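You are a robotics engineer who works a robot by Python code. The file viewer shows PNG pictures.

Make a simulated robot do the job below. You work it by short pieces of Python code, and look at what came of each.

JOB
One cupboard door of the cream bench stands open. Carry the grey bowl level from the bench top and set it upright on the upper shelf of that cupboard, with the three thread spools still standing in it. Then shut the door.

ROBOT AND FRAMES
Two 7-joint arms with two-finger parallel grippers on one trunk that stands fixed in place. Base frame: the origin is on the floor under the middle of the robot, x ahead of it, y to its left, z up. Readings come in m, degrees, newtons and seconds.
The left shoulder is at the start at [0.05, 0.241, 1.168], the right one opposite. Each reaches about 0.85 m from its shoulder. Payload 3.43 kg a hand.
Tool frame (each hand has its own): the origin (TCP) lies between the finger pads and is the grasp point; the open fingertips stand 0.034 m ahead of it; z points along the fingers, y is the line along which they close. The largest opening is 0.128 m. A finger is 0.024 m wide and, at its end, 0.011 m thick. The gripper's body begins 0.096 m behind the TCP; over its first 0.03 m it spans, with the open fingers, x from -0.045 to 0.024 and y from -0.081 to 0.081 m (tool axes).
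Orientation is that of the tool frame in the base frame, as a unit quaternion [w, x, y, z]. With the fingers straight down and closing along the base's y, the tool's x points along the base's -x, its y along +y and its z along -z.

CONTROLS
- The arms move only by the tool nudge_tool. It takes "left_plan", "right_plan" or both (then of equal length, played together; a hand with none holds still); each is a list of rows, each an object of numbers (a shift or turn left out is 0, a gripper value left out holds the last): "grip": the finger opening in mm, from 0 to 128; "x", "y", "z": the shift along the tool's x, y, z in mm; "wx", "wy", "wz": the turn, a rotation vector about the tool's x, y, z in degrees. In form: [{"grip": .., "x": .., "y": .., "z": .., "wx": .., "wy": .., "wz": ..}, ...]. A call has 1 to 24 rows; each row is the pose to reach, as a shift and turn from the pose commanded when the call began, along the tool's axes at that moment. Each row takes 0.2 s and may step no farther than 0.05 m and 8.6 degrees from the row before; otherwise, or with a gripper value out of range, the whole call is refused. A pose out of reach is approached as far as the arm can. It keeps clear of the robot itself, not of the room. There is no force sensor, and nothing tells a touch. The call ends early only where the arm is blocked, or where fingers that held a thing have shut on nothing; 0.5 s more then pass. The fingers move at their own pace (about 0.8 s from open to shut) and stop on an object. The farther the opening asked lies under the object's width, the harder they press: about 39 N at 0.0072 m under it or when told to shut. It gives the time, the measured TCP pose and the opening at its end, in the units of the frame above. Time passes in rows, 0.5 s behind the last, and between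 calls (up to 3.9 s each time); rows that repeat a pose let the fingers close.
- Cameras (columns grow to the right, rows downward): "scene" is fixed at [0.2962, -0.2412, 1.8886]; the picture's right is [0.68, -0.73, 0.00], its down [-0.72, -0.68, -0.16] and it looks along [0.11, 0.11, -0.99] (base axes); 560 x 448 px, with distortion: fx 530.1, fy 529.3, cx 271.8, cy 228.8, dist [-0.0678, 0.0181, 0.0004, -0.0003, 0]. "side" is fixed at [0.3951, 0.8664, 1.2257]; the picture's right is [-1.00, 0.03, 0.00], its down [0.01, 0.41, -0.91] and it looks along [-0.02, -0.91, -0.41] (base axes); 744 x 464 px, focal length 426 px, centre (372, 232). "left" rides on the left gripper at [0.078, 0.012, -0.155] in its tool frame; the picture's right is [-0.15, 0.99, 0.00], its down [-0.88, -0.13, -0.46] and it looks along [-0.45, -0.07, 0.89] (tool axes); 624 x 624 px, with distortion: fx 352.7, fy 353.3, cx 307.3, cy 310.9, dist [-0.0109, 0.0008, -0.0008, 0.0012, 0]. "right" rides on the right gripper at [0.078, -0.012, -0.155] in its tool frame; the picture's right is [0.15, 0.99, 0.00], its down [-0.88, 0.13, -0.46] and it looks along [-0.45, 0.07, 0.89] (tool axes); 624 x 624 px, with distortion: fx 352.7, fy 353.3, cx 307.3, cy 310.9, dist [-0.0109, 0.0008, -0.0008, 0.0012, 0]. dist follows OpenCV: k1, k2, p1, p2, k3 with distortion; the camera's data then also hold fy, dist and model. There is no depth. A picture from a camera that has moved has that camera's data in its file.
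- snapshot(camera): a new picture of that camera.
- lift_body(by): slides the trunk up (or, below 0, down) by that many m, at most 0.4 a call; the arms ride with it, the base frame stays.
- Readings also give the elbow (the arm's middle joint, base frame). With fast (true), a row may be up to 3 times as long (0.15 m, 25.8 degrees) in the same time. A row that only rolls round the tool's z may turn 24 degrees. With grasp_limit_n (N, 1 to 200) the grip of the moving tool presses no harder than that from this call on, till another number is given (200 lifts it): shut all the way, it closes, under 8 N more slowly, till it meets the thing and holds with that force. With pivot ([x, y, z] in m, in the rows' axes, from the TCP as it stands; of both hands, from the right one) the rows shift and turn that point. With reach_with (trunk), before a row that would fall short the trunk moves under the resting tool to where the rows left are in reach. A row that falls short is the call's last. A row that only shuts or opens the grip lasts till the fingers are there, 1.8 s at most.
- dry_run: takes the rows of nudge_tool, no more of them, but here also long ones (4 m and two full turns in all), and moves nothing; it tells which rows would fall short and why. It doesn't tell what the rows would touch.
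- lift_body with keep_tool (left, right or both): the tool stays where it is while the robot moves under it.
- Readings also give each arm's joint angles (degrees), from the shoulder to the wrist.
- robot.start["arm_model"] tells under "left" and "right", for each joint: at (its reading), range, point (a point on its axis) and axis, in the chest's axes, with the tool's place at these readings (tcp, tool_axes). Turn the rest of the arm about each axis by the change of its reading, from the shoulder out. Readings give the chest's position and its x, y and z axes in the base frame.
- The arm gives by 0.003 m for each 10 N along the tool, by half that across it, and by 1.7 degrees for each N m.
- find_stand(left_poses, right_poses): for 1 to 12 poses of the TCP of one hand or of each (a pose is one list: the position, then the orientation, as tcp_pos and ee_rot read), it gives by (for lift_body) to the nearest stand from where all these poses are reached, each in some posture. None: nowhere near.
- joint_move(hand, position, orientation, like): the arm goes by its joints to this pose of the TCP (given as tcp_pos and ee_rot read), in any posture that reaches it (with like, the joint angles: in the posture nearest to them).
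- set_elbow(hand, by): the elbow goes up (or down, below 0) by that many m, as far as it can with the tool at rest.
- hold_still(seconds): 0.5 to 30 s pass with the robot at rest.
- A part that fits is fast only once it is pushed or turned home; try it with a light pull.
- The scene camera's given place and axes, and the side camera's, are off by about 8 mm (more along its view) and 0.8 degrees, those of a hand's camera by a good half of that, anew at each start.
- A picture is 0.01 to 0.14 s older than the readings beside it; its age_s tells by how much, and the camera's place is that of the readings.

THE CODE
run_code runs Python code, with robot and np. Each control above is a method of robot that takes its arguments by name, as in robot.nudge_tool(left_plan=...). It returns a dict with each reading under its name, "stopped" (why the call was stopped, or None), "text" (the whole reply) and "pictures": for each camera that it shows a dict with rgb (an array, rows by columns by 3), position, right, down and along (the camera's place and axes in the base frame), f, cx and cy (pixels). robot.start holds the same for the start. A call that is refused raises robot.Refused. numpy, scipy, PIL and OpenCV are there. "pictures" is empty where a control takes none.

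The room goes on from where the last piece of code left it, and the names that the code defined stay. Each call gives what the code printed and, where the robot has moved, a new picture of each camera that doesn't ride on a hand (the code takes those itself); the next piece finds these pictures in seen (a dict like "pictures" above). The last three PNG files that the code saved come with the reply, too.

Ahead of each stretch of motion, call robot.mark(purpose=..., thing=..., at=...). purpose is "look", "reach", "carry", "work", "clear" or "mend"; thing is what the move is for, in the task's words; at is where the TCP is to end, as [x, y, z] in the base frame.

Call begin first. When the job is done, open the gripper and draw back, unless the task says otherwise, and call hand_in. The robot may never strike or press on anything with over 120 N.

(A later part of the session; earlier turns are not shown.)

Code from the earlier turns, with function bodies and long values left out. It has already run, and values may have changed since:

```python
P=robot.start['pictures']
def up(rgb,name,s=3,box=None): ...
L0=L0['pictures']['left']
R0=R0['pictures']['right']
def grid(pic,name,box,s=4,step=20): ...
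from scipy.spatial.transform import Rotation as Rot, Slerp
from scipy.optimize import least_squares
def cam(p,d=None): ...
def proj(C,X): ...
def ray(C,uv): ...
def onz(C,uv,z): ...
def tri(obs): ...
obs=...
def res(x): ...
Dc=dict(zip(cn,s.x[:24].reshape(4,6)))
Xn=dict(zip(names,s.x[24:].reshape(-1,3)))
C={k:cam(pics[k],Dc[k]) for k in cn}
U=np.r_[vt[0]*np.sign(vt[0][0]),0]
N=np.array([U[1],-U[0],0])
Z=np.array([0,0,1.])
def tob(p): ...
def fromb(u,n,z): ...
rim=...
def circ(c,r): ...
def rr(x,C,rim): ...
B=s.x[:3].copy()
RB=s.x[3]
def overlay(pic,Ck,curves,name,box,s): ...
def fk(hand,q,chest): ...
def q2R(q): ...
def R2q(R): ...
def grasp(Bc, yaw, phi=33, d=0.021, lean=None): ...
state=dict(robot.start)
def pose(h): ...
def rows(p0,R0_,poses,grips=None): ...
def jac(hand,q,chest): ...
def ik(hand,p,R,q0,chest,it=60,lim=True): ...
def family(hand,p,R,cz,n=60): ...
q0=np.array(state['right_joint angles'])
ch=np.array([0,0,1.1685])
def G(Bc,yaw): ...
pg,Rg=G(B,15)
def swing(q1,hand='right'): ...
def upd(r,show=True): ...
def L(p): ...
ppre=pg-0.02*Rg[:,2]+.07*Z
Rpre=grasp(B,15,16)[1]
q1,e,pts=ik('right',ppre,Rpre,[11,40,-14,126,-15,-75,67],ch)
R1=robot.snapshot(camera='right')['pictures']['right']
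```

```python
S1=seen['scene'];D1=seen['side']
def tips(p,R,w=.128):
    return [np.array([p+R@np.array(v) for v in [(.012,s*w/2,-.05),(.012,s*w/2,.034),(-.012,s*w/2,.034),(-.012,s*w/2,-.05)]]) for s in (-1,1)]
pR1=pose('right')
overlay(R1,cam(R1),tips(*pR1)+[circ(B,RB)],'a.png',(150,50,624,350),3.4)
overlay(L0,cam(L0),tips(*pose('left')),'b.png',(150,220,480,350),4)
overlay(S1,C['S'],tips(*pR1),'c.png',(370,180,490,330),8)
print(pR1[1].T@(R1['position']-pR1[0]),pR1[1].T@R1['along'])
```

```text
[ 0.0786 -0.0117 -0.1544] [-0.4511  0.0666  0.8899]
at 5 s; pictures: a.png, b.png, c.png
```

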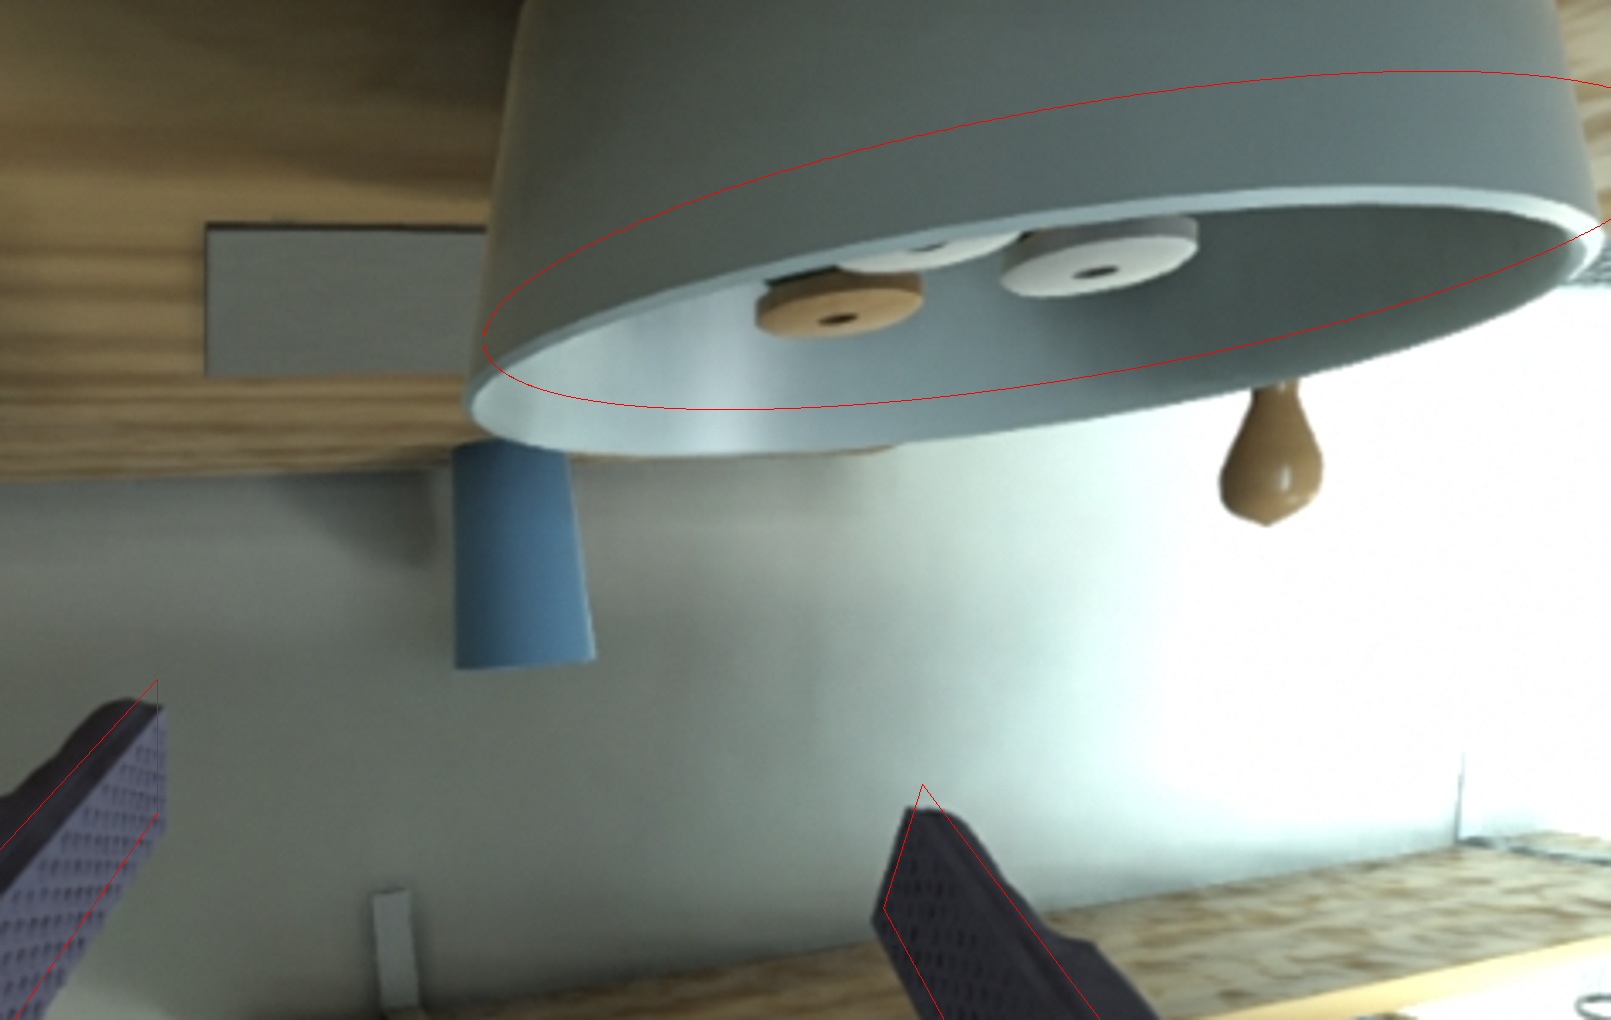

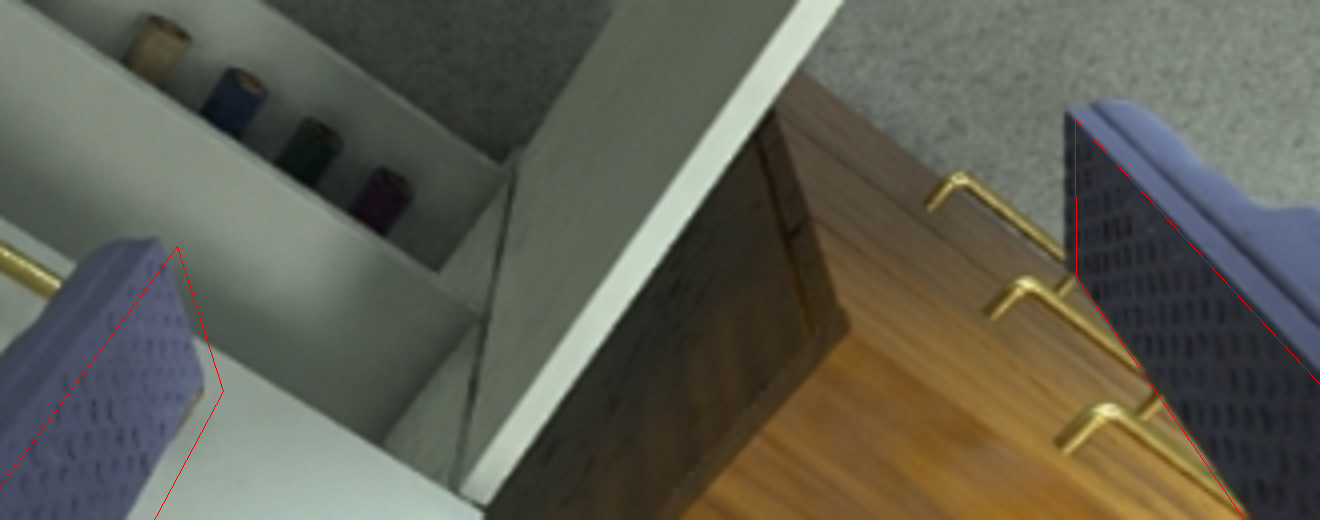

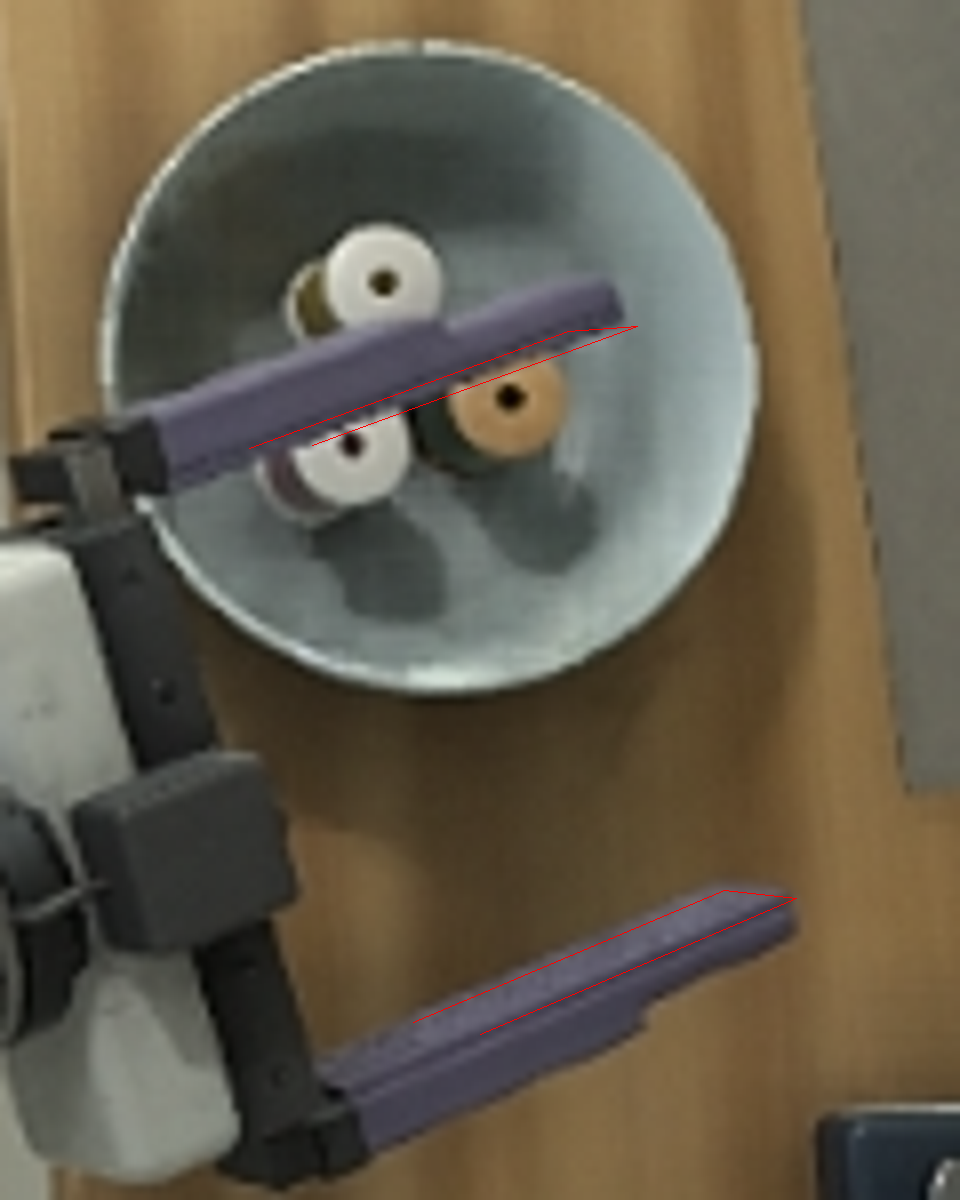

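```python
pics={'S':P['scene'],'D':P['side'],'L':L0,'R':R0,'R1':R1}
a34=lambda X,Y:(150+X/3.4-.5,50+Y/3.4-.5)
obs['spG']['R1']=a34(839,319);obs['spY']['R1']=a34(1097,272);obs['spP']['R1']=a34(927,245)
obs['matFR']['R1']=a34(207,229);obs['matBR']={'S':(553.5,272.25),'R1':a34(206,376)}
rim['R1']=[a34(*p) for p in [(469,403),(520,355),(640,308),(800,263),(1000,222),(1200,200),(1400,195),(1530,207),(1595,238),(1500,314),(1300,378),(1000,431),(700,456),(540,445)]]
tipobs=[('R1',pR1,(1,-1),(197.4,257.7)),('R1',pR1,(-1,-1),(198.3,293.6)),('R1',pR1,(1,1),(416.6,287.1)),('R1',pR1,(-1,1),(406,320.4))]
pL0=pose('left')
tipobs+=[('L',pL0,(1,-1),(189.5,279)),('L',pL0,(-1,-1),(200.3,315.7)),('L',pL0,(1,1),(416,246.5)),('L',pL0,(-1,1),(415.5,285))]
tipobs+=[('S',pR1,(-1,1),(448,219.5)),('S',pR1,(-1,-1),(469.1,292.4)),('S',pR1,(1,-1),(459.5,289.8))]
samez=[('dTFi','dTHi'),('dTFo','dTHo'),('dTFi','dTFo'),('matFL','matBL'),('matFL','matFR'),('matFL','matBR'),('hL','hR'),('topFL','matFL')]
vert=[('dTFi','dBFi'),('dTHi','dBHi'),('rhT','rhB')]
def BA():
    global C,Xn,Dc,B,RB
    names=list(obs);pk=list(pics);cn='SDLR';hk=[k for k in pk if k[0] in 'LR']
    X0=np.array([tri([(cam(pics[k],Dc[k[0]]),uv) for k,uv in obs[n].items()]) for n in names])
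    def unpack(x):
        D=dict(zip(cn,x[:24].reshape(4,6)));b=x[24:28];tp=x[28:31];E=dict(zip(hk,x[31:31+6*len(hk)].reshape(-1,6)))
        X=dict(zip(names,x[31+6*len(hk):].reshape(-1,3)))
        return D,b,tp,E,X,{k:cam(pics[k],D[k[0]]+E.get(k,0)) for k in pk}
    def res(x):
        D,b,tp,E,X,Cc=unpack(x);r=[]
        for n in names:
            for k,uv in obs[n].items(): r+=list((proj(Cc[k],X[n])[0]-uv)/0.6)
        for k in cn:
            s=1 if k in'SD' else .55
            r+=list(D[k][:3]/(np.array([.006,.006,.01])*s))+list(D[k][3:]/(np.radians(.6)*s))
        for k in hk: r+=list(E[k][:3]/.0007)+list(E[k][3:]/np.radians(.08))
        for a,c in samez: r.append((X[a][2]-X[c][2])/.0015)
        for a,c in vert: r+=list((X[a][:2]-X[c][:2])/.001)
        r+=list((tp-[.012,.064,.034])/.001)
        for k,(p,R),sg,uv in tipobs: r+=list((proj(Cc[k],p+R@(tp*[sg[0],sg[1],1]))[0]-uv)/(.8 if k=='S' else 1.5))
        for k in rim:
            q=proj(Cc[k],circ(b[:3],b[3]))
            for uv in rim[k]:
                i=min(np.argmin(((q-uv)**2).sum(1)),len(q)-2);t=q[i+1]-q[i];t/=np.linalg.norm(t);d=uv-q[i]
                r.append((d[0]*t[1]-d[1]*t[0])/.6)
        return np.array(r)
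    s=least_squares(res,np.r_[np.concatenate([Dc[k] for k in cn]),B,RB,.012,.064,.034,np.zeros(6*len(hk)),X0.ravel()],loss='soft_l1',x_scale=.001,max_nfev=25)
    Dc,b,tp,E,Xn,C=unpack(s.x);B=b[:3].copy();RB=b[3]
    print('rms',np.sqrt(np.mean(s.fun**2)),np.abs(s.fun).max(),'bowl',b,tob(B),tp)
    for k in cn: print(k,Dc[k][:3],np.degrees(Dc[k][3:]))
    for n in names: print(n,tob(Xn[n]),[float(np.round(np.linalg.norm(proj(C[k],Xn[n])[0]-uv),1)) for k,uv in obs[n].items()])
BA()
# wall profile from the silhouette
def sil(Ck,uv):
    d=ray(Ck,uv);c=Ck['c'];t=((B-c)[:2]@d[:2])/(d[:2]@d[:2]);p=c+t*d;return np.linalg.norm((p-B)[:2]),p[2]
for uv in [(576,335),(590,215),(607,100),(625,72),(660,35),(690,3)]: print(sil(C['R1'],(uv[0]/2-.5,uv[1]/2-.5)))
overlay(R1,C['R1'],tips(*pR1)+[circ(B,RB)],'a.png',(150,0,624,350),3)
```

```text
rms 0.5418829893795378 2.8873653429391766 bowl [ 0.6014 -0.3323  0.9214  0.0768] [0.1879 0.6609 0.9214] [0.0118 0.0651 0.0341]
S [-0.0003 -0.0073 -0.0107] [ 0.3197  0.5086 -0.4557]
D [-0.0018 -0.0011 -0.0072] [-0.0397 -0.1795  0.8528]
L [ 0.0007  0.0028 -0.0015] [-0.3401 -0.3366  0.0562]
R [ 0.0011 -0.0028 -0.0091] [ 0.0337  0.0654 -0.1464]
topFL [0.5054 0.5764 0.8608] [0.2, 0.4]
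dTFi [0.4466 0.129  0.6563] [0.1, 0.1, 0.1, 0.2]
dTFo [0.4632 0.1275 0.6564] [0.1, 0.4, 0.3, 0.1]
dTHi [0.4765 0.5795 0.6556] [0.4, 0.4, 0.2, 0.4]
dTHo [0.4918 0.5792 0.6579] [0.2, 1.8, 0.4, 0.1]
dBFi [0.4465 0.1293 0.0907] [0.3, 0.9, 0.3]
dBHi [0.4765 0.5795 0.0897] [0.1, 0.1]
spY [0.2103 0.6555 0.9078] [0.4, 0.2, 0.2, 0.0]
spP [0.1716 0.6444 0.908 ] [0.1, 0.1, 0.2, 0.0]
spG [0.1812 0.6834 0.9077] [0.2, 0.1, 0.1, 0.2, 0.1]
hL [0.328  0.5808 0.7459] [0.1, 0.2, 0.3]
hR [0.2078 0.5808 0.7461] [0.1, 0.4, 0.3, 0.0]
matFL [0.3045 0.7796 0.8621] [0.2, 0.4]
matBL [0.3091 0.9247 0.8616] [0.3, 0.7]
matFR [0.0845 0.7868 0.8626] [0.1, 0.4, 0.2]
drBR [0.0388 0.582  0.6602] [0.6, 1.1, 1.0]
shFR [0.047  0.6015 0.3889] [1.0, 0.4]
rhT [-0.0128  0.5799  0.6116] [0.3, 0.3, 0.4]
rhB [-0.013   0.5798  0.4895] [0.2, 0.4, 0.8]
matBR [0.0897 0.9308 0.8626] [0.3, 0.2]
(np.float64(0.07673782519444287), np.float64(0.9203351666200934))
(np.float64(0.07069935195966565), np.float64(0.8907320323615958))
(np.float64(0.06428114779697854), np.float64(0.8634378816399557))
(np.float64(0.059230750892114284), np.float64(0.8567724862159659))
(np.float64(0.04977142718592158), np.float64(0.8481463932058286))
(np.float64(0.04177003296782798), np.float64(0.8410819068360582))
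at 5 s; pictures: a.png
```

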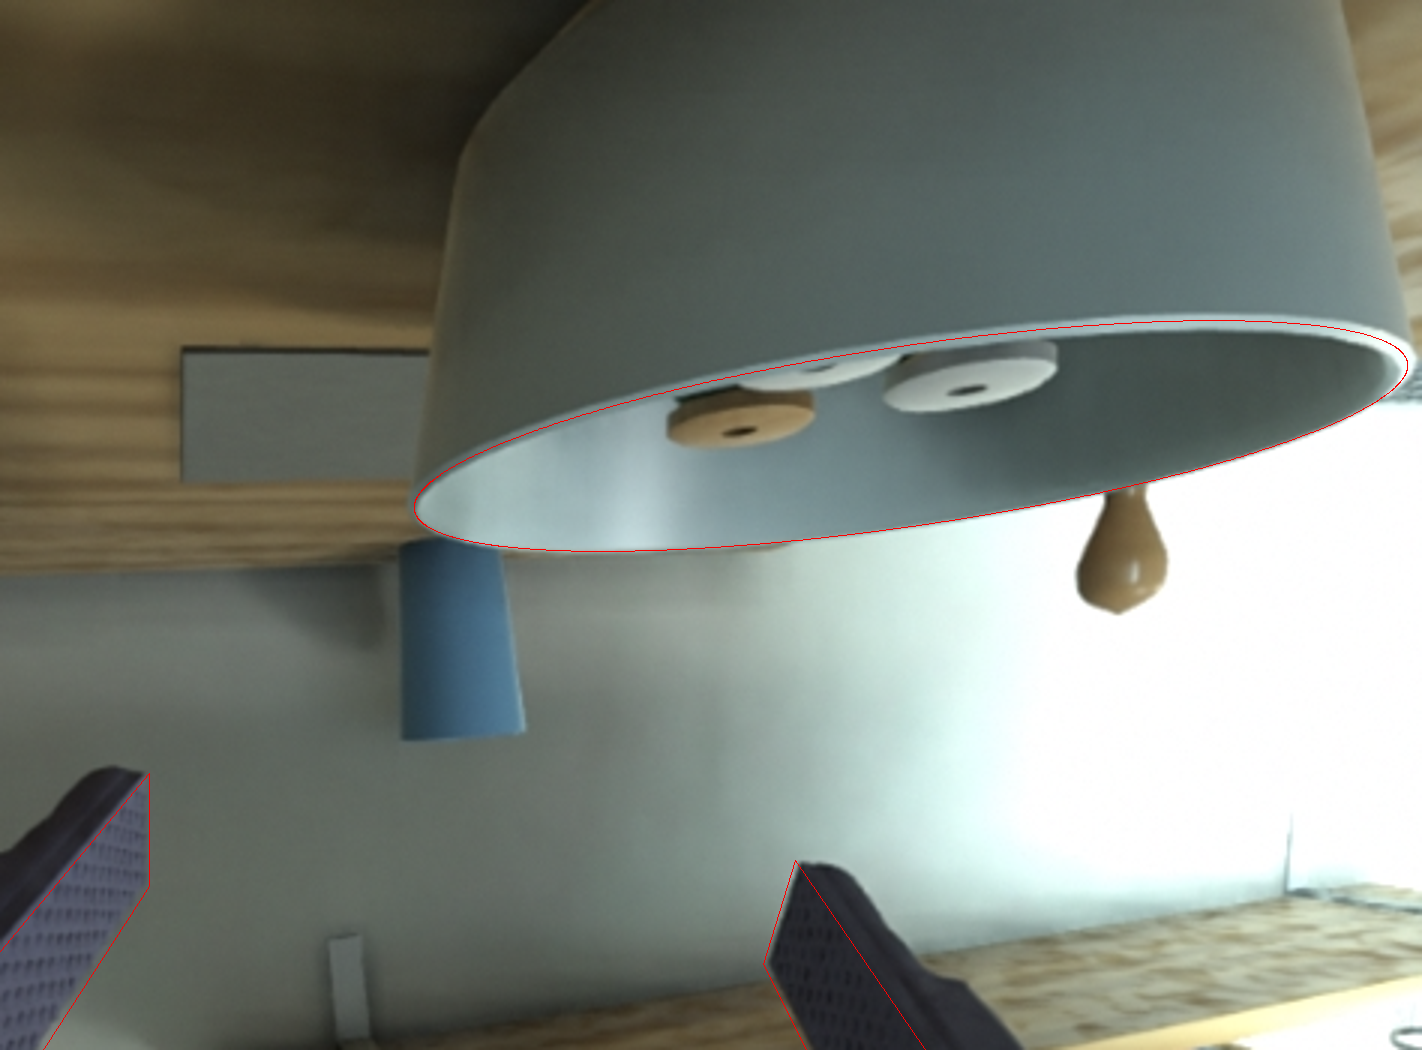

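```python
from scipy.interpolate import BSpline
LEAN=12.3
def ease(n,a=.3):
    t=np.linspace(0,1,2001);v=np.clip(np.minimum(t,1-t)/a,0,1);v=.5-.5*np.cos(np.pi*v);s=np.cumsum(v);s/=s[-1]
    return np.interp(np.arange(1,n+1)/n,t,s)
def curve(ctrl,ss,k=2):
    # B-spline through control rows (first 3 columns = position), by arc length
    ctrl=np.array(ctrl,float);k=min(k,len(ctrl)-1);m=len(ctrl)
    kn=np.r_[[0]*k,np.linspace(0,1,m-k+1),[1]*k];X=BSpline(kn,ctrl,k)(np.linspace(0,1,1001))
    l=np.r_[0,np.cumsum(np.linalg.norm(np.diff(X[:,:3],axis=0),axis=1))];l/=l[-1]
    return np.array([np.interp(ss,l,X[:,j]) for j in range(X.shape[1])]).T
def slerp(Ra,Rb,t): return Slerp([0,1],Rot.from_matrix([Ra,Rb]))(np.clip(t,0,1)).as_matrix()
pg,Rg=G(B,15);p0,Rn=pose('right')
lft=np.cross(Z,np.cos(np.radians(15))*N+np.sin(np.radians(15))*U)
upw=Z*np.cos(np.radians(LEAN))-lft*np.sin(np.radians(LEAN))
ss=ease(12);ps=curve([p0,pg+.05*upw,pg+.03*upw,pg],ss)
poses=[(p,slerp(Rn,Rg,s/.7)) for p,s in zip(ps,ss)]+[(pg,Rg)]
pl=rows(p0,Rn,poses,[32]*12+[0])
print(robot.dry_run(right_plan=pl)['text'],pg)
robot.mark(purpose='reach',thing='grey bowl',at=L(pg))
r=upd(robot.nudge_tool(right_plan=pl))
R2=robot.snapshot(camera='right')['pictures']['right'];pR2=pose('right')
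overlay(R2,cam(R2,Dc['R']),[circ(B,RB)],'a.png',(0,0,624,624),2)
```

```text
every row is in reach [ 0.5617 -0.3938  0.9197]
None
time_s: 8.3
left_tcp_pos: [0.4369, 0.0633, 1.1499]
left_ee_rot: [-0.001, -0.002, 1.0, 0.0]
left_gripper_width: 0.1281
left_joint angles: [115.3, 19.4, -84.3, 84.7, -66.8, 105.5, -110.2]
left_elbow: [0.3174, 0.3223, 1.296]
right_tcp_pos: [0.5609, -0.3934, 0.9186]
right_ee_rot: [0.497, 0.272, 0.824, -0.034]
right_gripper_width: 0.0087
right_joint angles: [19.5, 54.6, -28.9, 116.3, 5.0, -70.6, 79.9]
right_elbow: [0.1294, -0.4899, 0.9983]
right joints allow a turn about the tool's z of: [160.0, -280.0]
trunk travel left (down, up): [-0.34, 0.061]
chest position: [0.0001, -0.0, 1.1683]
chest axes: [[1.0, 0.0, 0.0001], [0.0, 1.0, 0.0], [-0.0001, 0.0, 1.0]]
at 8 s; pictures: scene, side, a.png
```

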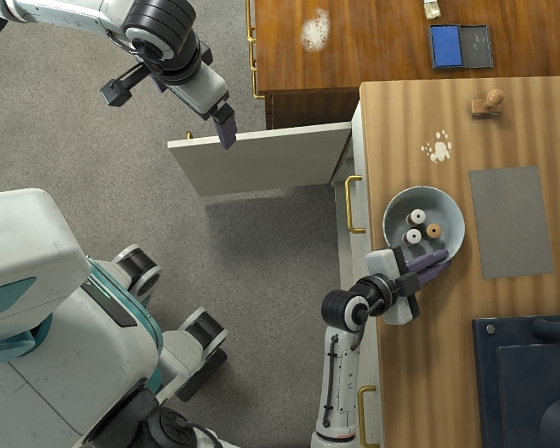

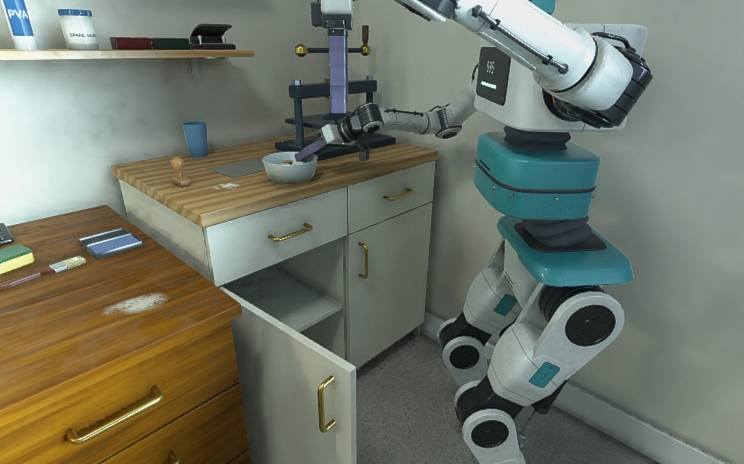

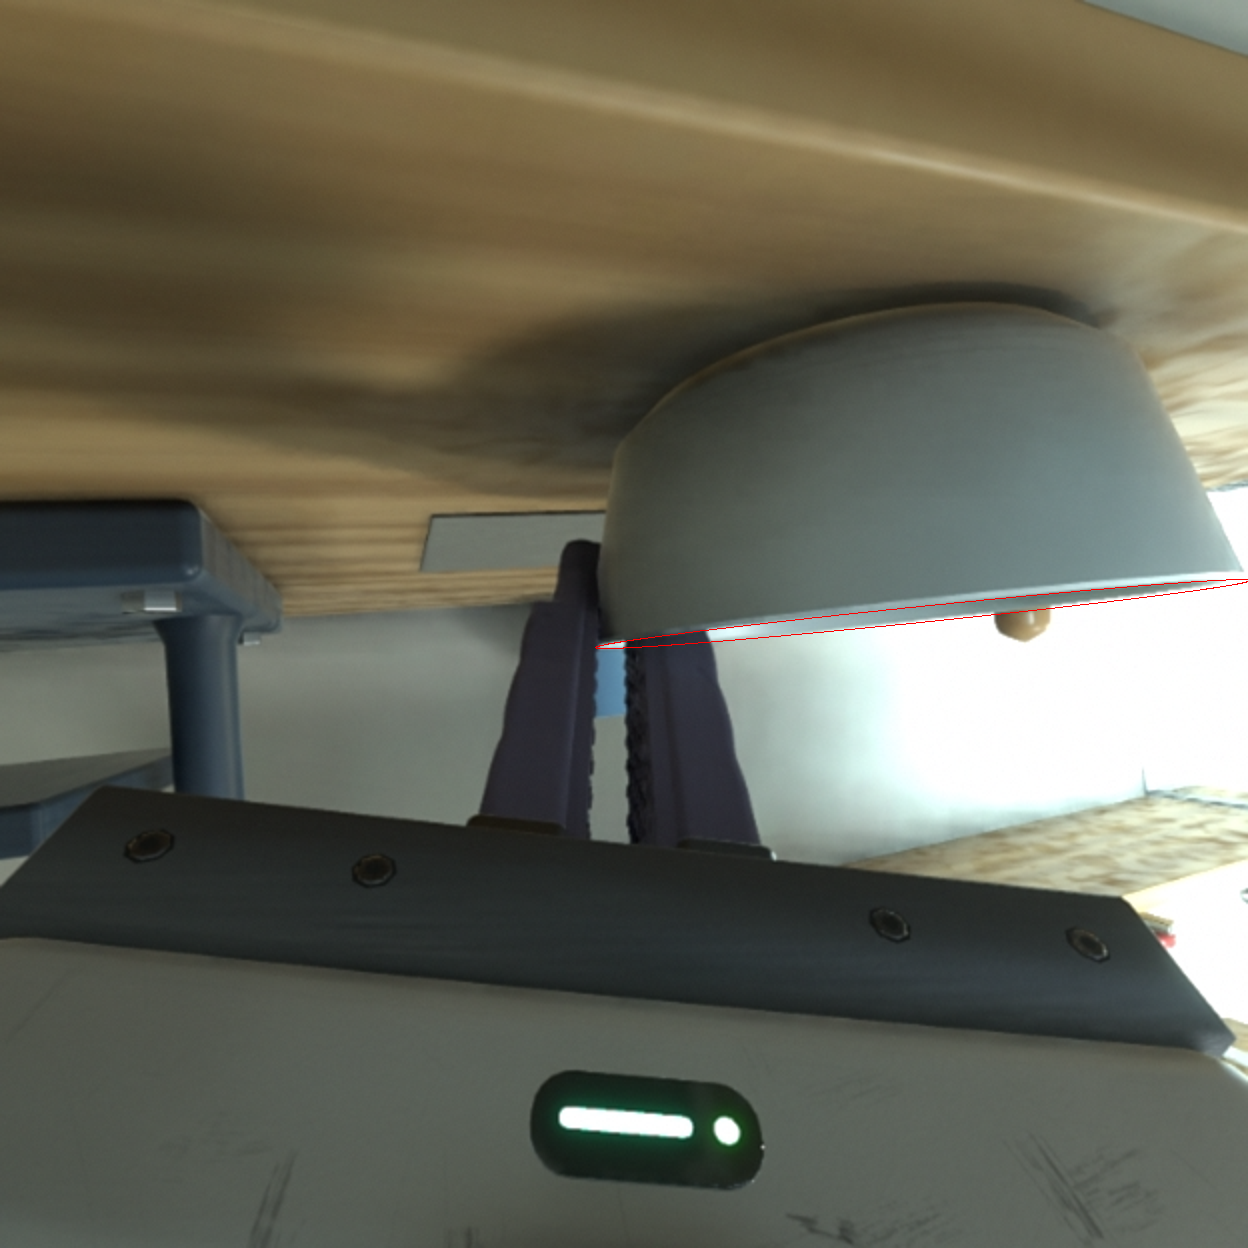

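```python
Bt=fromb(.28,.71,.389+.061)
robot.mark(purpose='carry',thing='grey bowl',at=L(G(Bt,10)[0]))
B1=B+.03*Z-.008*N+.004*U
ps=curve([B,B+.018*Z,B1],ease(5,.5))
r=upd(robot.nudge_tool(right_plan=rows(pg,Rg,[G(b,15) for b in ps])))
R3=robot.snapshot(camera='right')['pictures']['right'];pR3=pose('right')
overlay(R3,cam(R3,Dc['R']),[circ(B+pR3[0]-pR2[0],RB)],'a.png',(0,0,624,624),2)
```

```text
None
time_s: 9.6
left_tcp_pos: [0.4371, 0.0632, 1.1498]
left_ee_rot: [-0.001, -0.002, 1.0, 0.0]
left_gripper_width: 0.1281
left_joint angles: [115.3, 19.4, -84.3, 84.7, -66.8, 105.5, -110.2]
left_elbow: [0.3174, 0.3223, 1.296]
right_tcp_pos: [0.5593, -0.3865, 0.9476]
right_ee_rot: [0.496, 0.272, 0.824, -0.037]
right_gripper_width: 0.0086
right_joint angles: [22.6, 54.5, -28.1, 119.3, 7.7, -75.8, 77.5]
right_elbow: [0.1366, -0.4876, 1.0019]
right joints allow a turn about the tool's z of: [170.0, -280.0]
trunk travel left (down, up): [-0.34, 0.061]
chest position: [0.0002, -0.0001, 1.1683]
chest axes: [[1.0, 0.0, -0.0001], [0.0, 1.0, 0.0001], [0.0001, -0.0001, 1.0]]
at 10 s; pictures: scene, side, a.png
```

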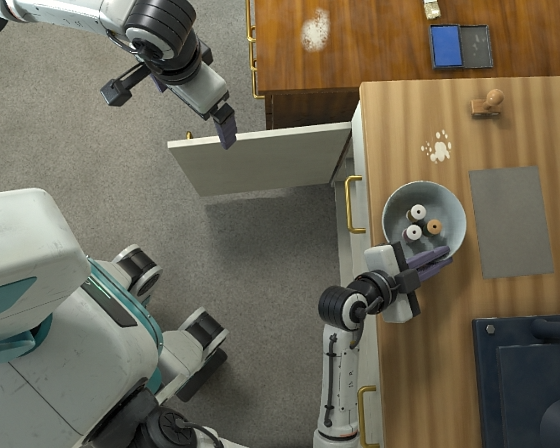

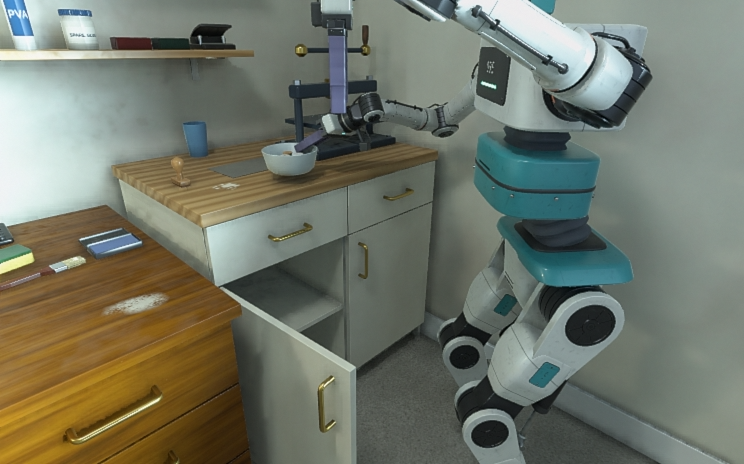

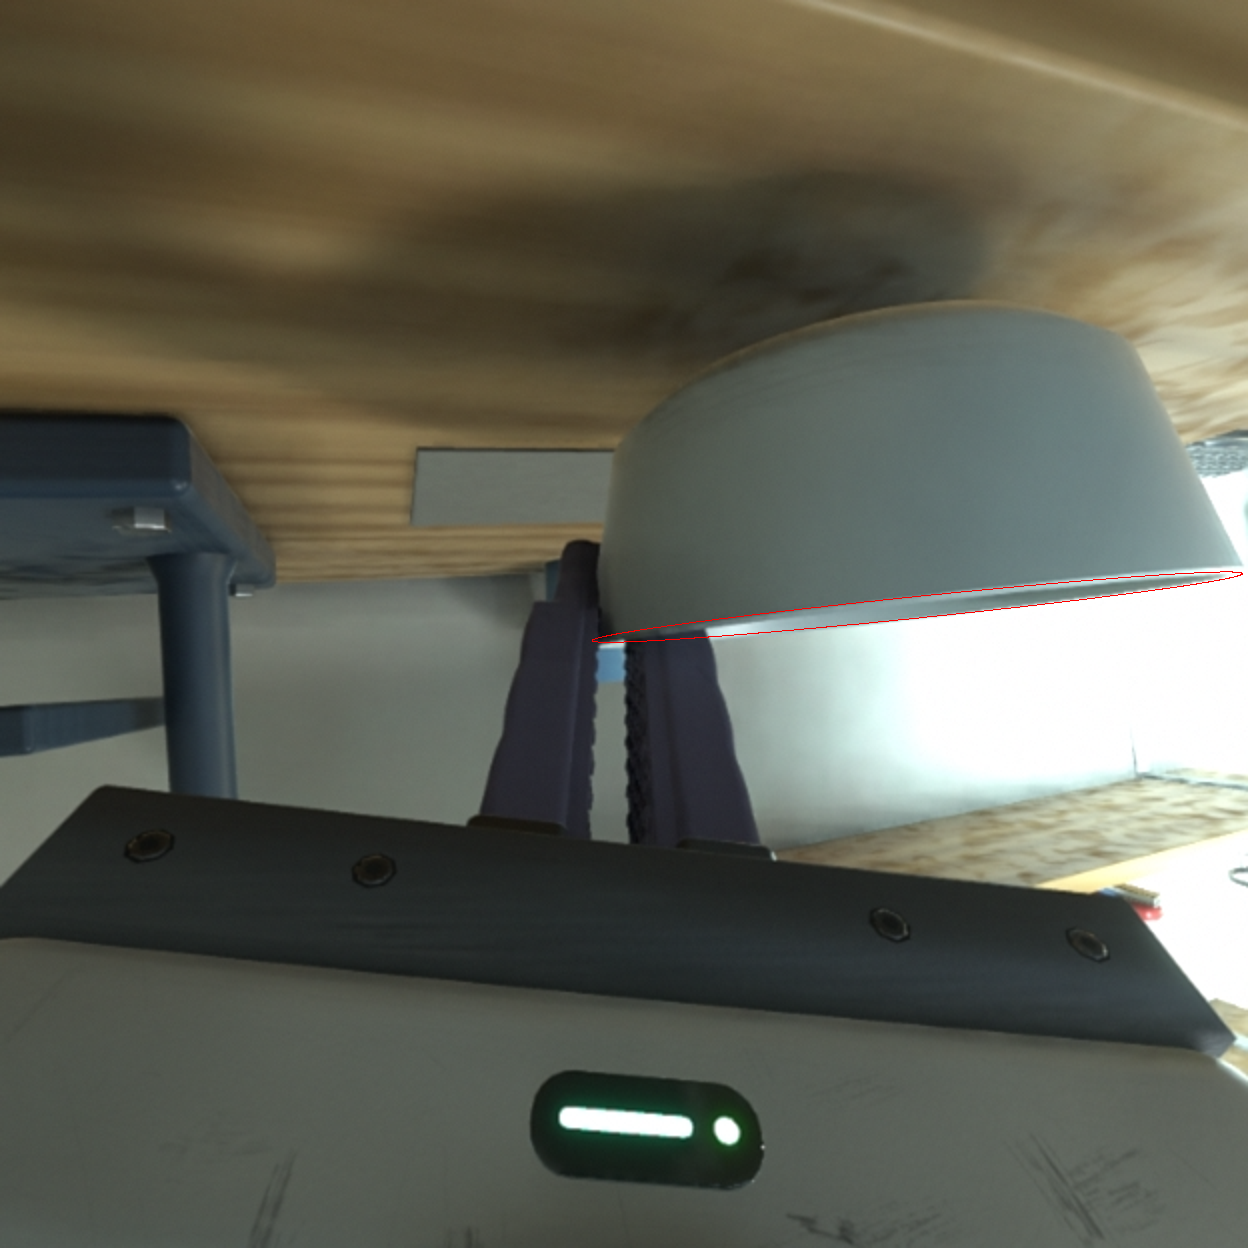

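```python
B2=fromb(.28,.435,.80)
ps=curve([B1,fromb(.255,.53,.953),fromb(.28,.435,.95),fromb(.28,.435,.86),B2],ease(20,.3))
pl=rows(*G(B1,15),[G(b,15) for b in ps])
d=robot.dry_run(right_plan=pl)['text'];print(d)
if d.startswith('every'):
    r=upd(robot.nudge_tool(right_plan=pl))
    print(tob(np.array(state['right_elbow'])),G(B2,15)[0],R2q(Rg))
    R4=robot.snapshot(camera='right')['pictures']['right'];pR4=pose('right')
    overlay(R4,cam(R4,Dc['R']),[circ(B+pR4[0]-pR2[0],RB)],'a.png',(0,0,624,624),1.5)
```

```text
every row is in reach
None
time_s: 13.9
left_tcp_pos: [0.437, 0.0633, 1.1498]
left_ee_rot: [-0.001, -0.002, 1.0, 0.0]
left_gripper_width: 0.1281
left_joint angles: [115.2, 19.4, -84.3, 84.8, -66.8, 105.4, -110.2]
left_elbow: [0.3174, 0.3223, 1.296]
right_tcp_pos: [0.466, -0.171, 0.798]
right_ee_rot: [0.495, 0.275, 0.823, -0.036]
right_gripper_width: 0.0085
right_joint angles: [18.8, 26.6, -63.6, 113.0, -30.9, -92.5, 98.3]
right_elbow: [0.1494, -0.362, 0.9022]
right joints allow a turn about the tool's z of: [90.0, -340.0]
trunk travel left (down, up): [-0.34, 0.061]
chest position: [0.0002, -0.0, 1.1685]
chest axes: [[1.0, 0.0, -0.0001], [0.0, 1.0, 0.0], [0.0001, 0.0, 1.0]]
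[-0.1516  0.3611  0.9022] [ 0.4662 -0.1693  0.7983] [0.49710361000115244, 0.2734851029713708, 0.8226868993310893, -0.03577939414745784]
at 14 s; pictures: scene, side, a.png
```

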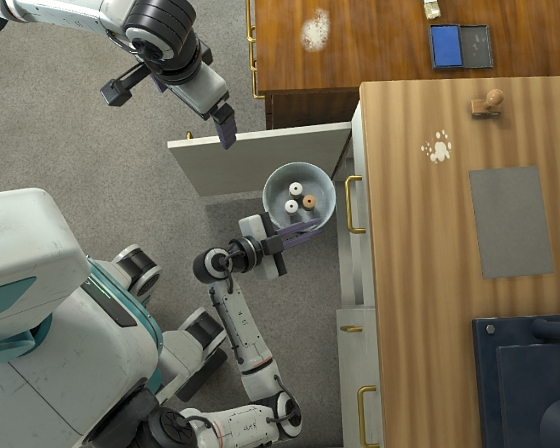

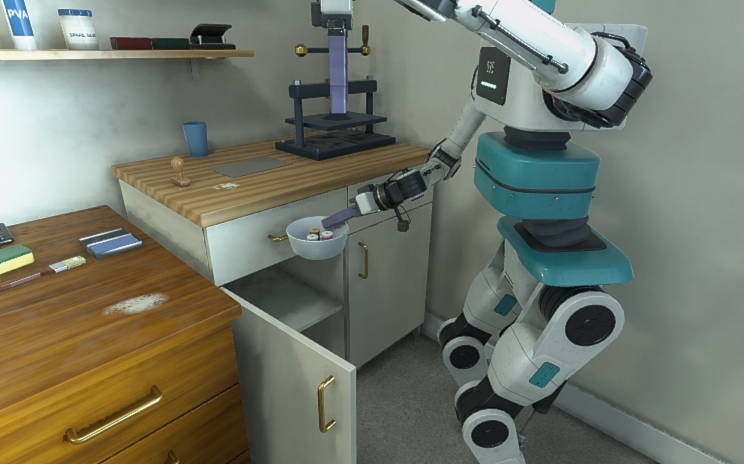

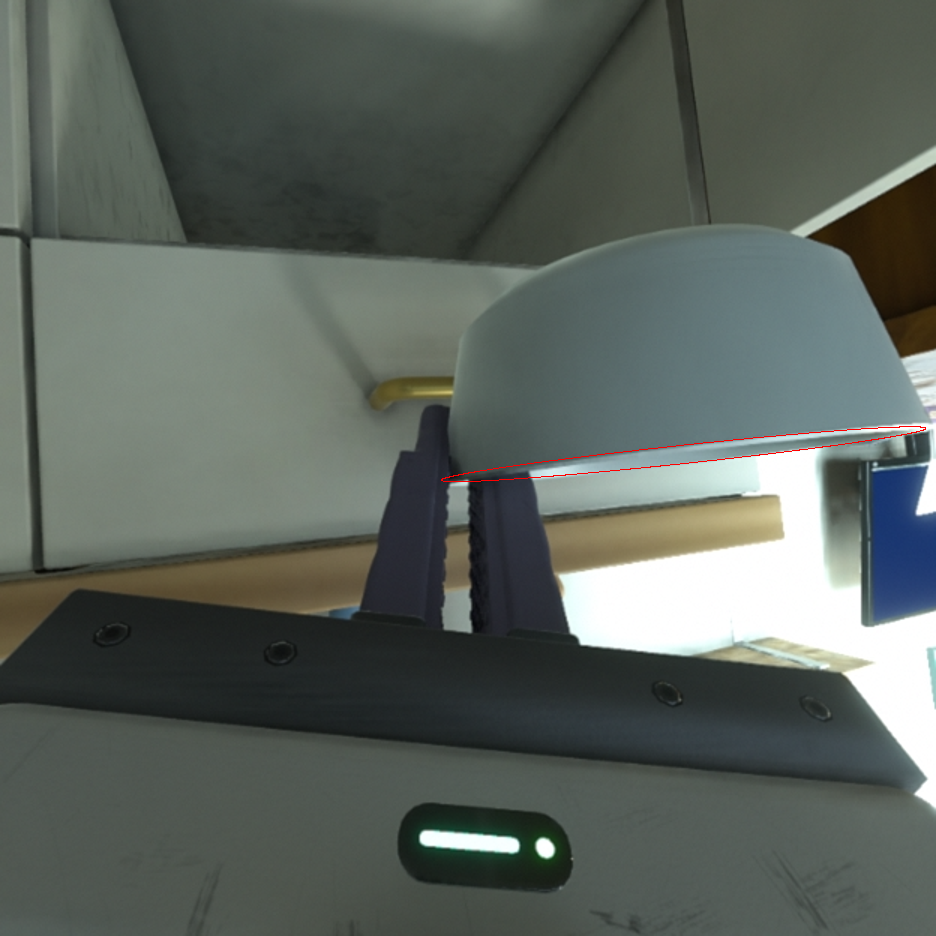

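```python
kn=tri([(C['S'],(124,257)),(C['D'],(490,434))]);print('left knee outer face',kn)
def ony(Ck,uv,y): d=ray(Ck,uv);return Ck['c']+d*(y-Ck['c'][1])/d[1]
hip=ony(C['D'],(590,323),kn[1]);print(hip,np.linalg.norm(hip-kn),'knee r',np.linalg.norm(ony(C['D'],(462,434),kn[1])-kn))
print(Xn['dTFi'])
```

```text
left knee outer face [0.1078 0.1813 0.4194]
[-0.06    0.1813  0.7243] 0.34804006529855447 knee r 0.05760755360416508
[0.4062 0.2259 0.6563]
at 14 s; pictures: none, as the robot has not moved
```

```python
r=upd(robot.lift_body(by=-0.31))
print(tob(np.array(state['right_elbow'])))
R5=robot.snapshot(camera='right')['pictures']['right'];pR5=pose('right')
L5=robot.snapshot(camera='left')['pictures']['left'];pL5=pose('left')
def seg(*pp): return np.concatenate([np.linspace(fromb(*a),fromb(*b),20) for a,b in zip(pp[:-1],pp[1:])])
shelf=seg((.047,.95,.389),(.047,.6015,.389),(.478,.6015,.389),(.478,.95,.389))
overlay(R5,cam(R5,Dc['R']),[shelf],'a.png',(0,0,624,624),2)
overlay(L5,cam(L5,Dc['L']),[shelf],'b.png',(0,0,624,624),2)
```

```text
None
time_s: 18.2
left_tcp_pos: [0.436, 0.0619, 0.8399]
left_ee_rot: [-0.001, -0.002, 1.0, 0.0]
left_gripper_width: 0.1281
left_joint angles: [115.2, 19.4, -84.2, 84.7, -66.9, 105.5, -110.1]
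left_elbow: [0.3194, 0.3251, 0.9861]
right_tcp_pos: [0.4652, -0.1686, 0.4886]
right_ee_rot: [0.495, 0.274, 0.824, -0.035]
right_gripper_width: 0.0085
right_joint angles: [18.7, 26.5, -63.6, 113.0, -31.0, -92.5, 98.3]
right_elbow: [0.1495, -0.3616, 0.5909]
trunk travel left (down, up): [-0.03, 0.371]
chest position: [-0.0, 0.0007, 0.8589]
chest axes: [[1.0, 0.0, -0.0001], [0.0, 1.0, 0.0], [0.0001, 0.0, 1.0]]
[-0.1512  0.3609  0.5909]
at 18 s; pictures: scene, side, a.png, b.png
```

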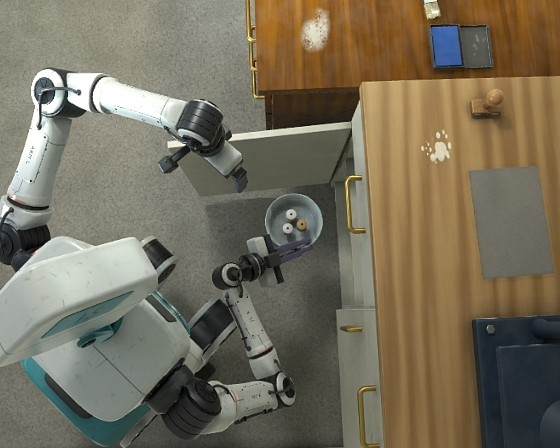

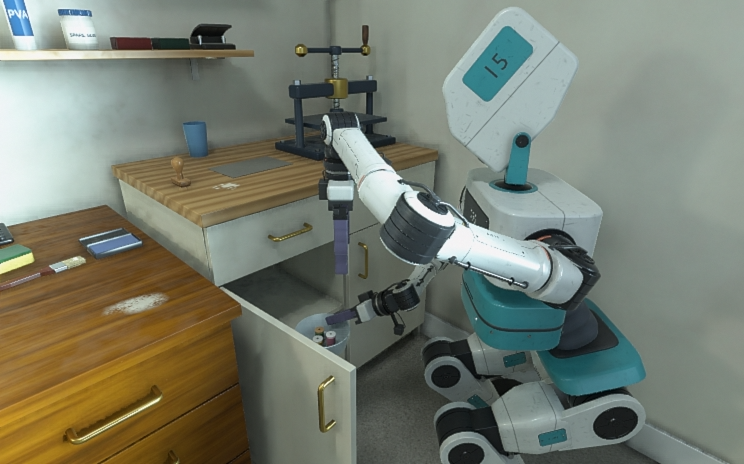

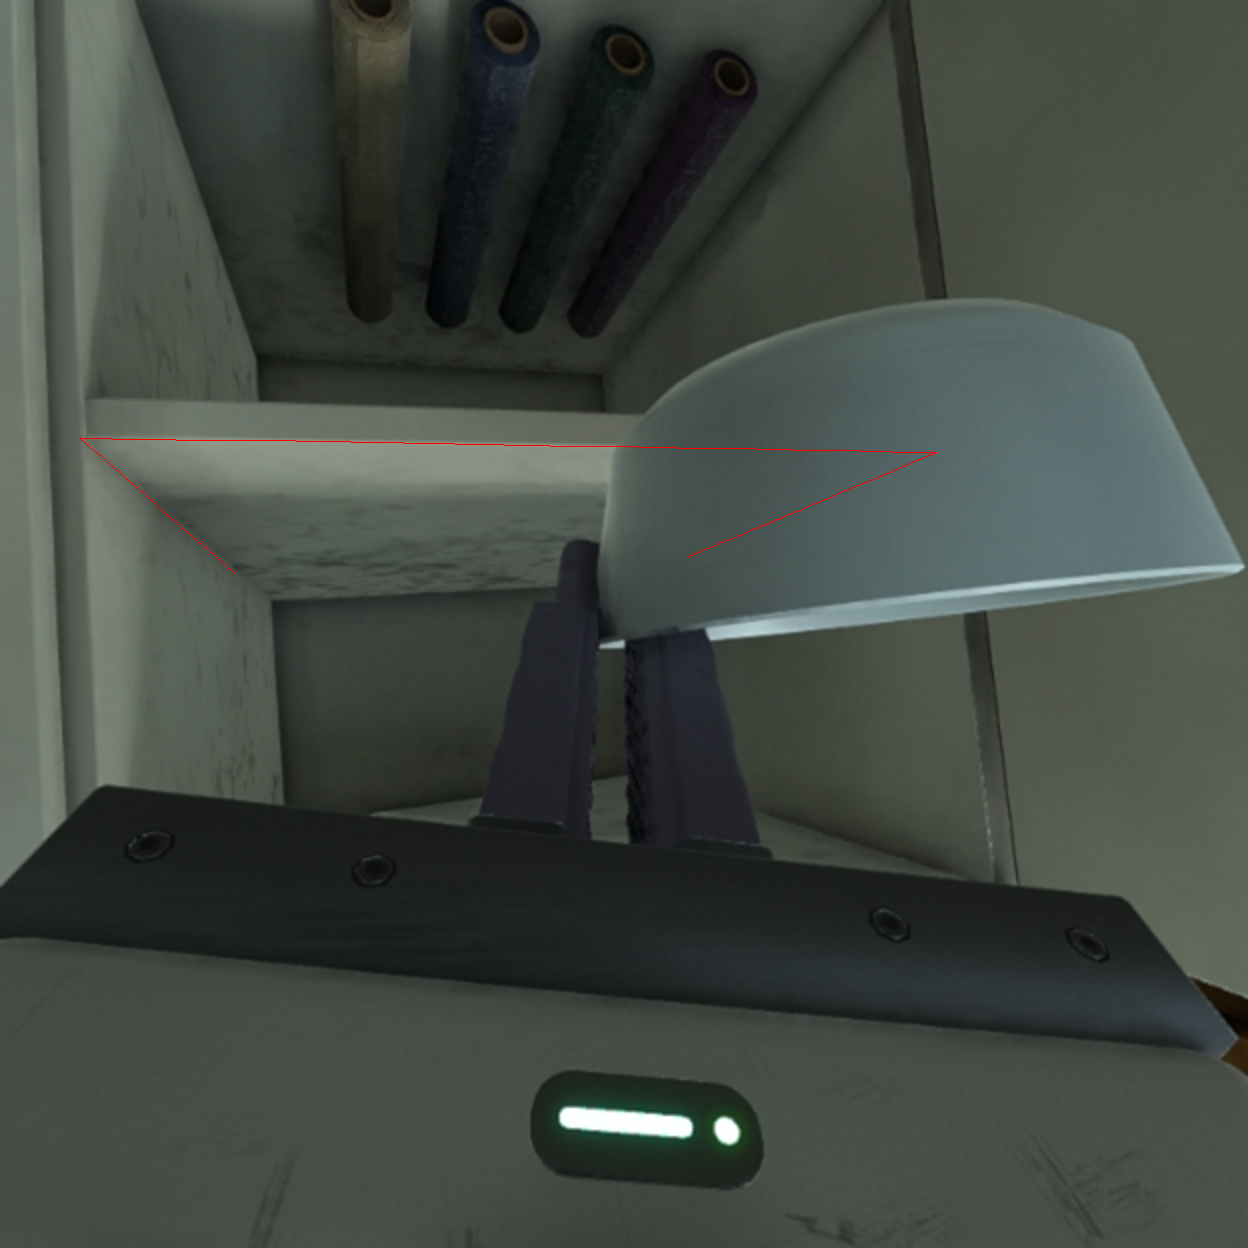

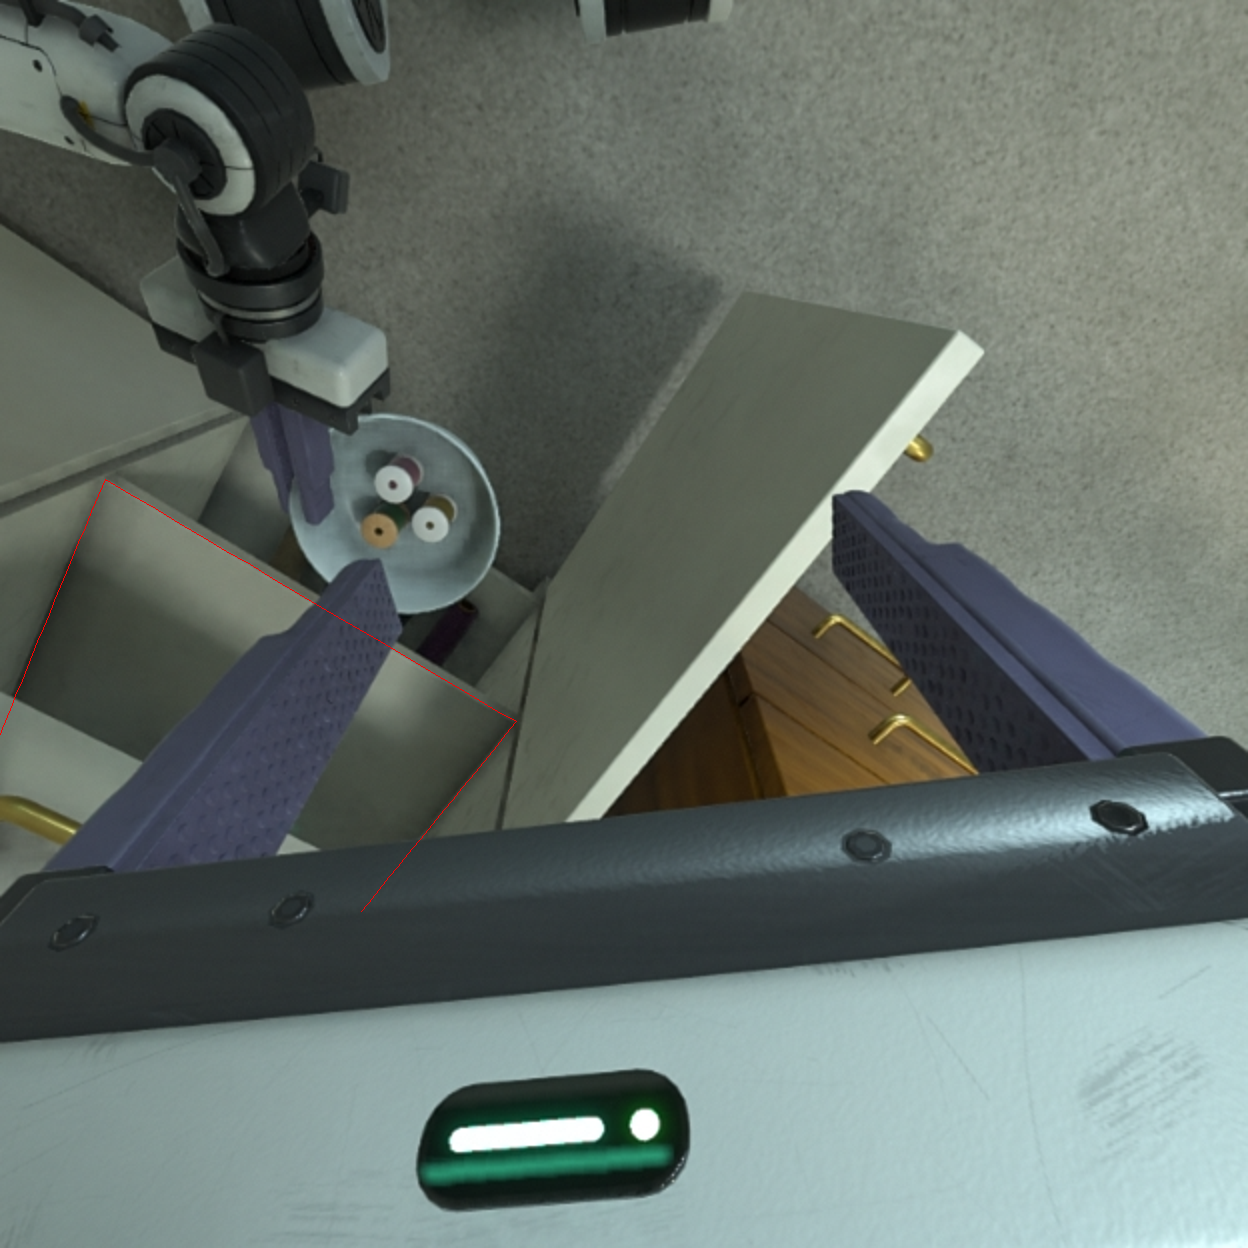

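```python
CR5=cam(R5,Dc['R']);CL5=cam(L5,Dc['L'])
h=lambda x,y:(x/2-.5,y/2-.5)
g=R5['rgb'].astype(float).mean(2)
e=[]
for x in (120,160,200,240,280,295):
    col=g[212:232,x-3:x+4].mean(1);d=np.diff(col);i=np.argmax(d);w=d[i-1:i+2].clip(0);y=212+i+.5+(w[2]-w[0])/w.sum();e.append((x,y))
print(e)
def onn(Ck,uv,n): d=ray(Ck,uv);return Ck['c']+d*(n-Ck['c']@N)/(d@N)
for z in (.385,.389): print([tob(onz(CL5,h(*uv),z)) for uv in [(210,530),(290,577),(420,657),(470,687)]])
for n in (.596,.6): print([round(onn(CR5,uv,n)[2],4) for uv in e])
bk=onz(CR5,h(272,601),.389);print('back',tob(bk),'ceiling',tob(onn(CR5,h(600,779),bk@N)))
for yaw in (0,10):
    p,R=G(fromb(.29,.712,.46),yaw)
    for like in ([28,20,-25,74,-19,-54,70],[30,28,-45,74,-15,-58,90],[39,35,-60,75,-4,-58,100],[60,40,-91,75,4,-55,113]):
        q,er,pts=ik('right',p,R,like,np.array([0,0,.859]));ax=fk('right',q,np.array([0,0,.859]))[3][4]
        fa=tob(np.array([pts[5]-ax*t for t in np.linspace(0,.3,31)]))
        hd=np.array([[-.013,.543,z] for z in np.linspace(.49,.61,13)])
        print(yaw,np.round(q),np.round(tob(pts[3]),2),np.round(tob(pts[5]),3),'axis to handle',np.round(np.linalg.norm(fa[:,None]-hd,axis=2).min(),3))
```

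```text
[(120, np.float64(218.61516034985422)), (160, np.float64(219.44173441734418)), (200, np.float64(219.86969696969697)), (240, np.float64(220.69496021220158)), (280, np.float64(221.35731132075472)), (295, np.float64(221.76195652173914))]
[array([0.1387, 0.5937, 0.385 ]), array([0.2177, 0.5931, 0.385 ]), array([0.3593, 0.5957, 0.385 ]), array([0.4177, 0.5961, 0.385 ])]
[array([0.1398, 0.5912, 0.389 ]), array([0.2183, 0.5905, 0.389 ]), array([0.359 , 0.5932, 0.389 ]), array([0.417 , 0.5936, 0.389 ])]
[np.float64(0.3899), np.float64(0.39), np.float64(0.3898), np.float64(0.3899), np.float64(0.3898), np.float64(0.39)]
[np.float64(0.3885), np.float64(0.3886), np.float64(0.3884), np.float64(0.3885), np.float64(0.3885), np.float64(0.3886)]
back [0.0523 1.1469 0.389 ] ceiling [0.4186 1.1469 0.6383]
0 [ 27.  12. -24.  69. -33. -60.  84.] [-0.07  0.36  0.6 ] [0.191 0.506 0.577] axis to handle 0.13
0 [ 34.  22. -43.  69. -22. -65.  96.] [-0.09  0.4   0.62] [0.191 0.506 0.577] axis to handle 0.099
0 [ 41.  28. -60.  69. -12. -68. 106.] [-0.09  0.43  0.65] [0.191 0.506 0.577] axis to handle 0.077
0 [ 57.  32. -89.  69.   3. -69. 121.] [-0.08  0.47  0.71] [0.191 0.506 0.577] axis to handle 0.073
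10 [ 25.  19. -24.  72. -24. -51.  77.] [-0.1   0.37  0.6 ] [0.157 0.526 0.577] axis to handle 0.098
10 [ 32.  28. -44.  72. -16. -55.  91.] [-0.12  0.42  0.63] [0.157 0.526 0.577] axis to handle 0.072
10 [ 40.  34. -61.  72. -10. -57. 102.] [-0.12  0.44  0.66] [0.157 0.526 0.577] axis to handle 0.056
10 [ 57.  37. -90.  72.   0. -58. 119.] [-0.1   0.48  0.72] [0.157 0.526 0.577] axis to handle 0.057
at 18 s; pictures: none, as the robot has not moved
```

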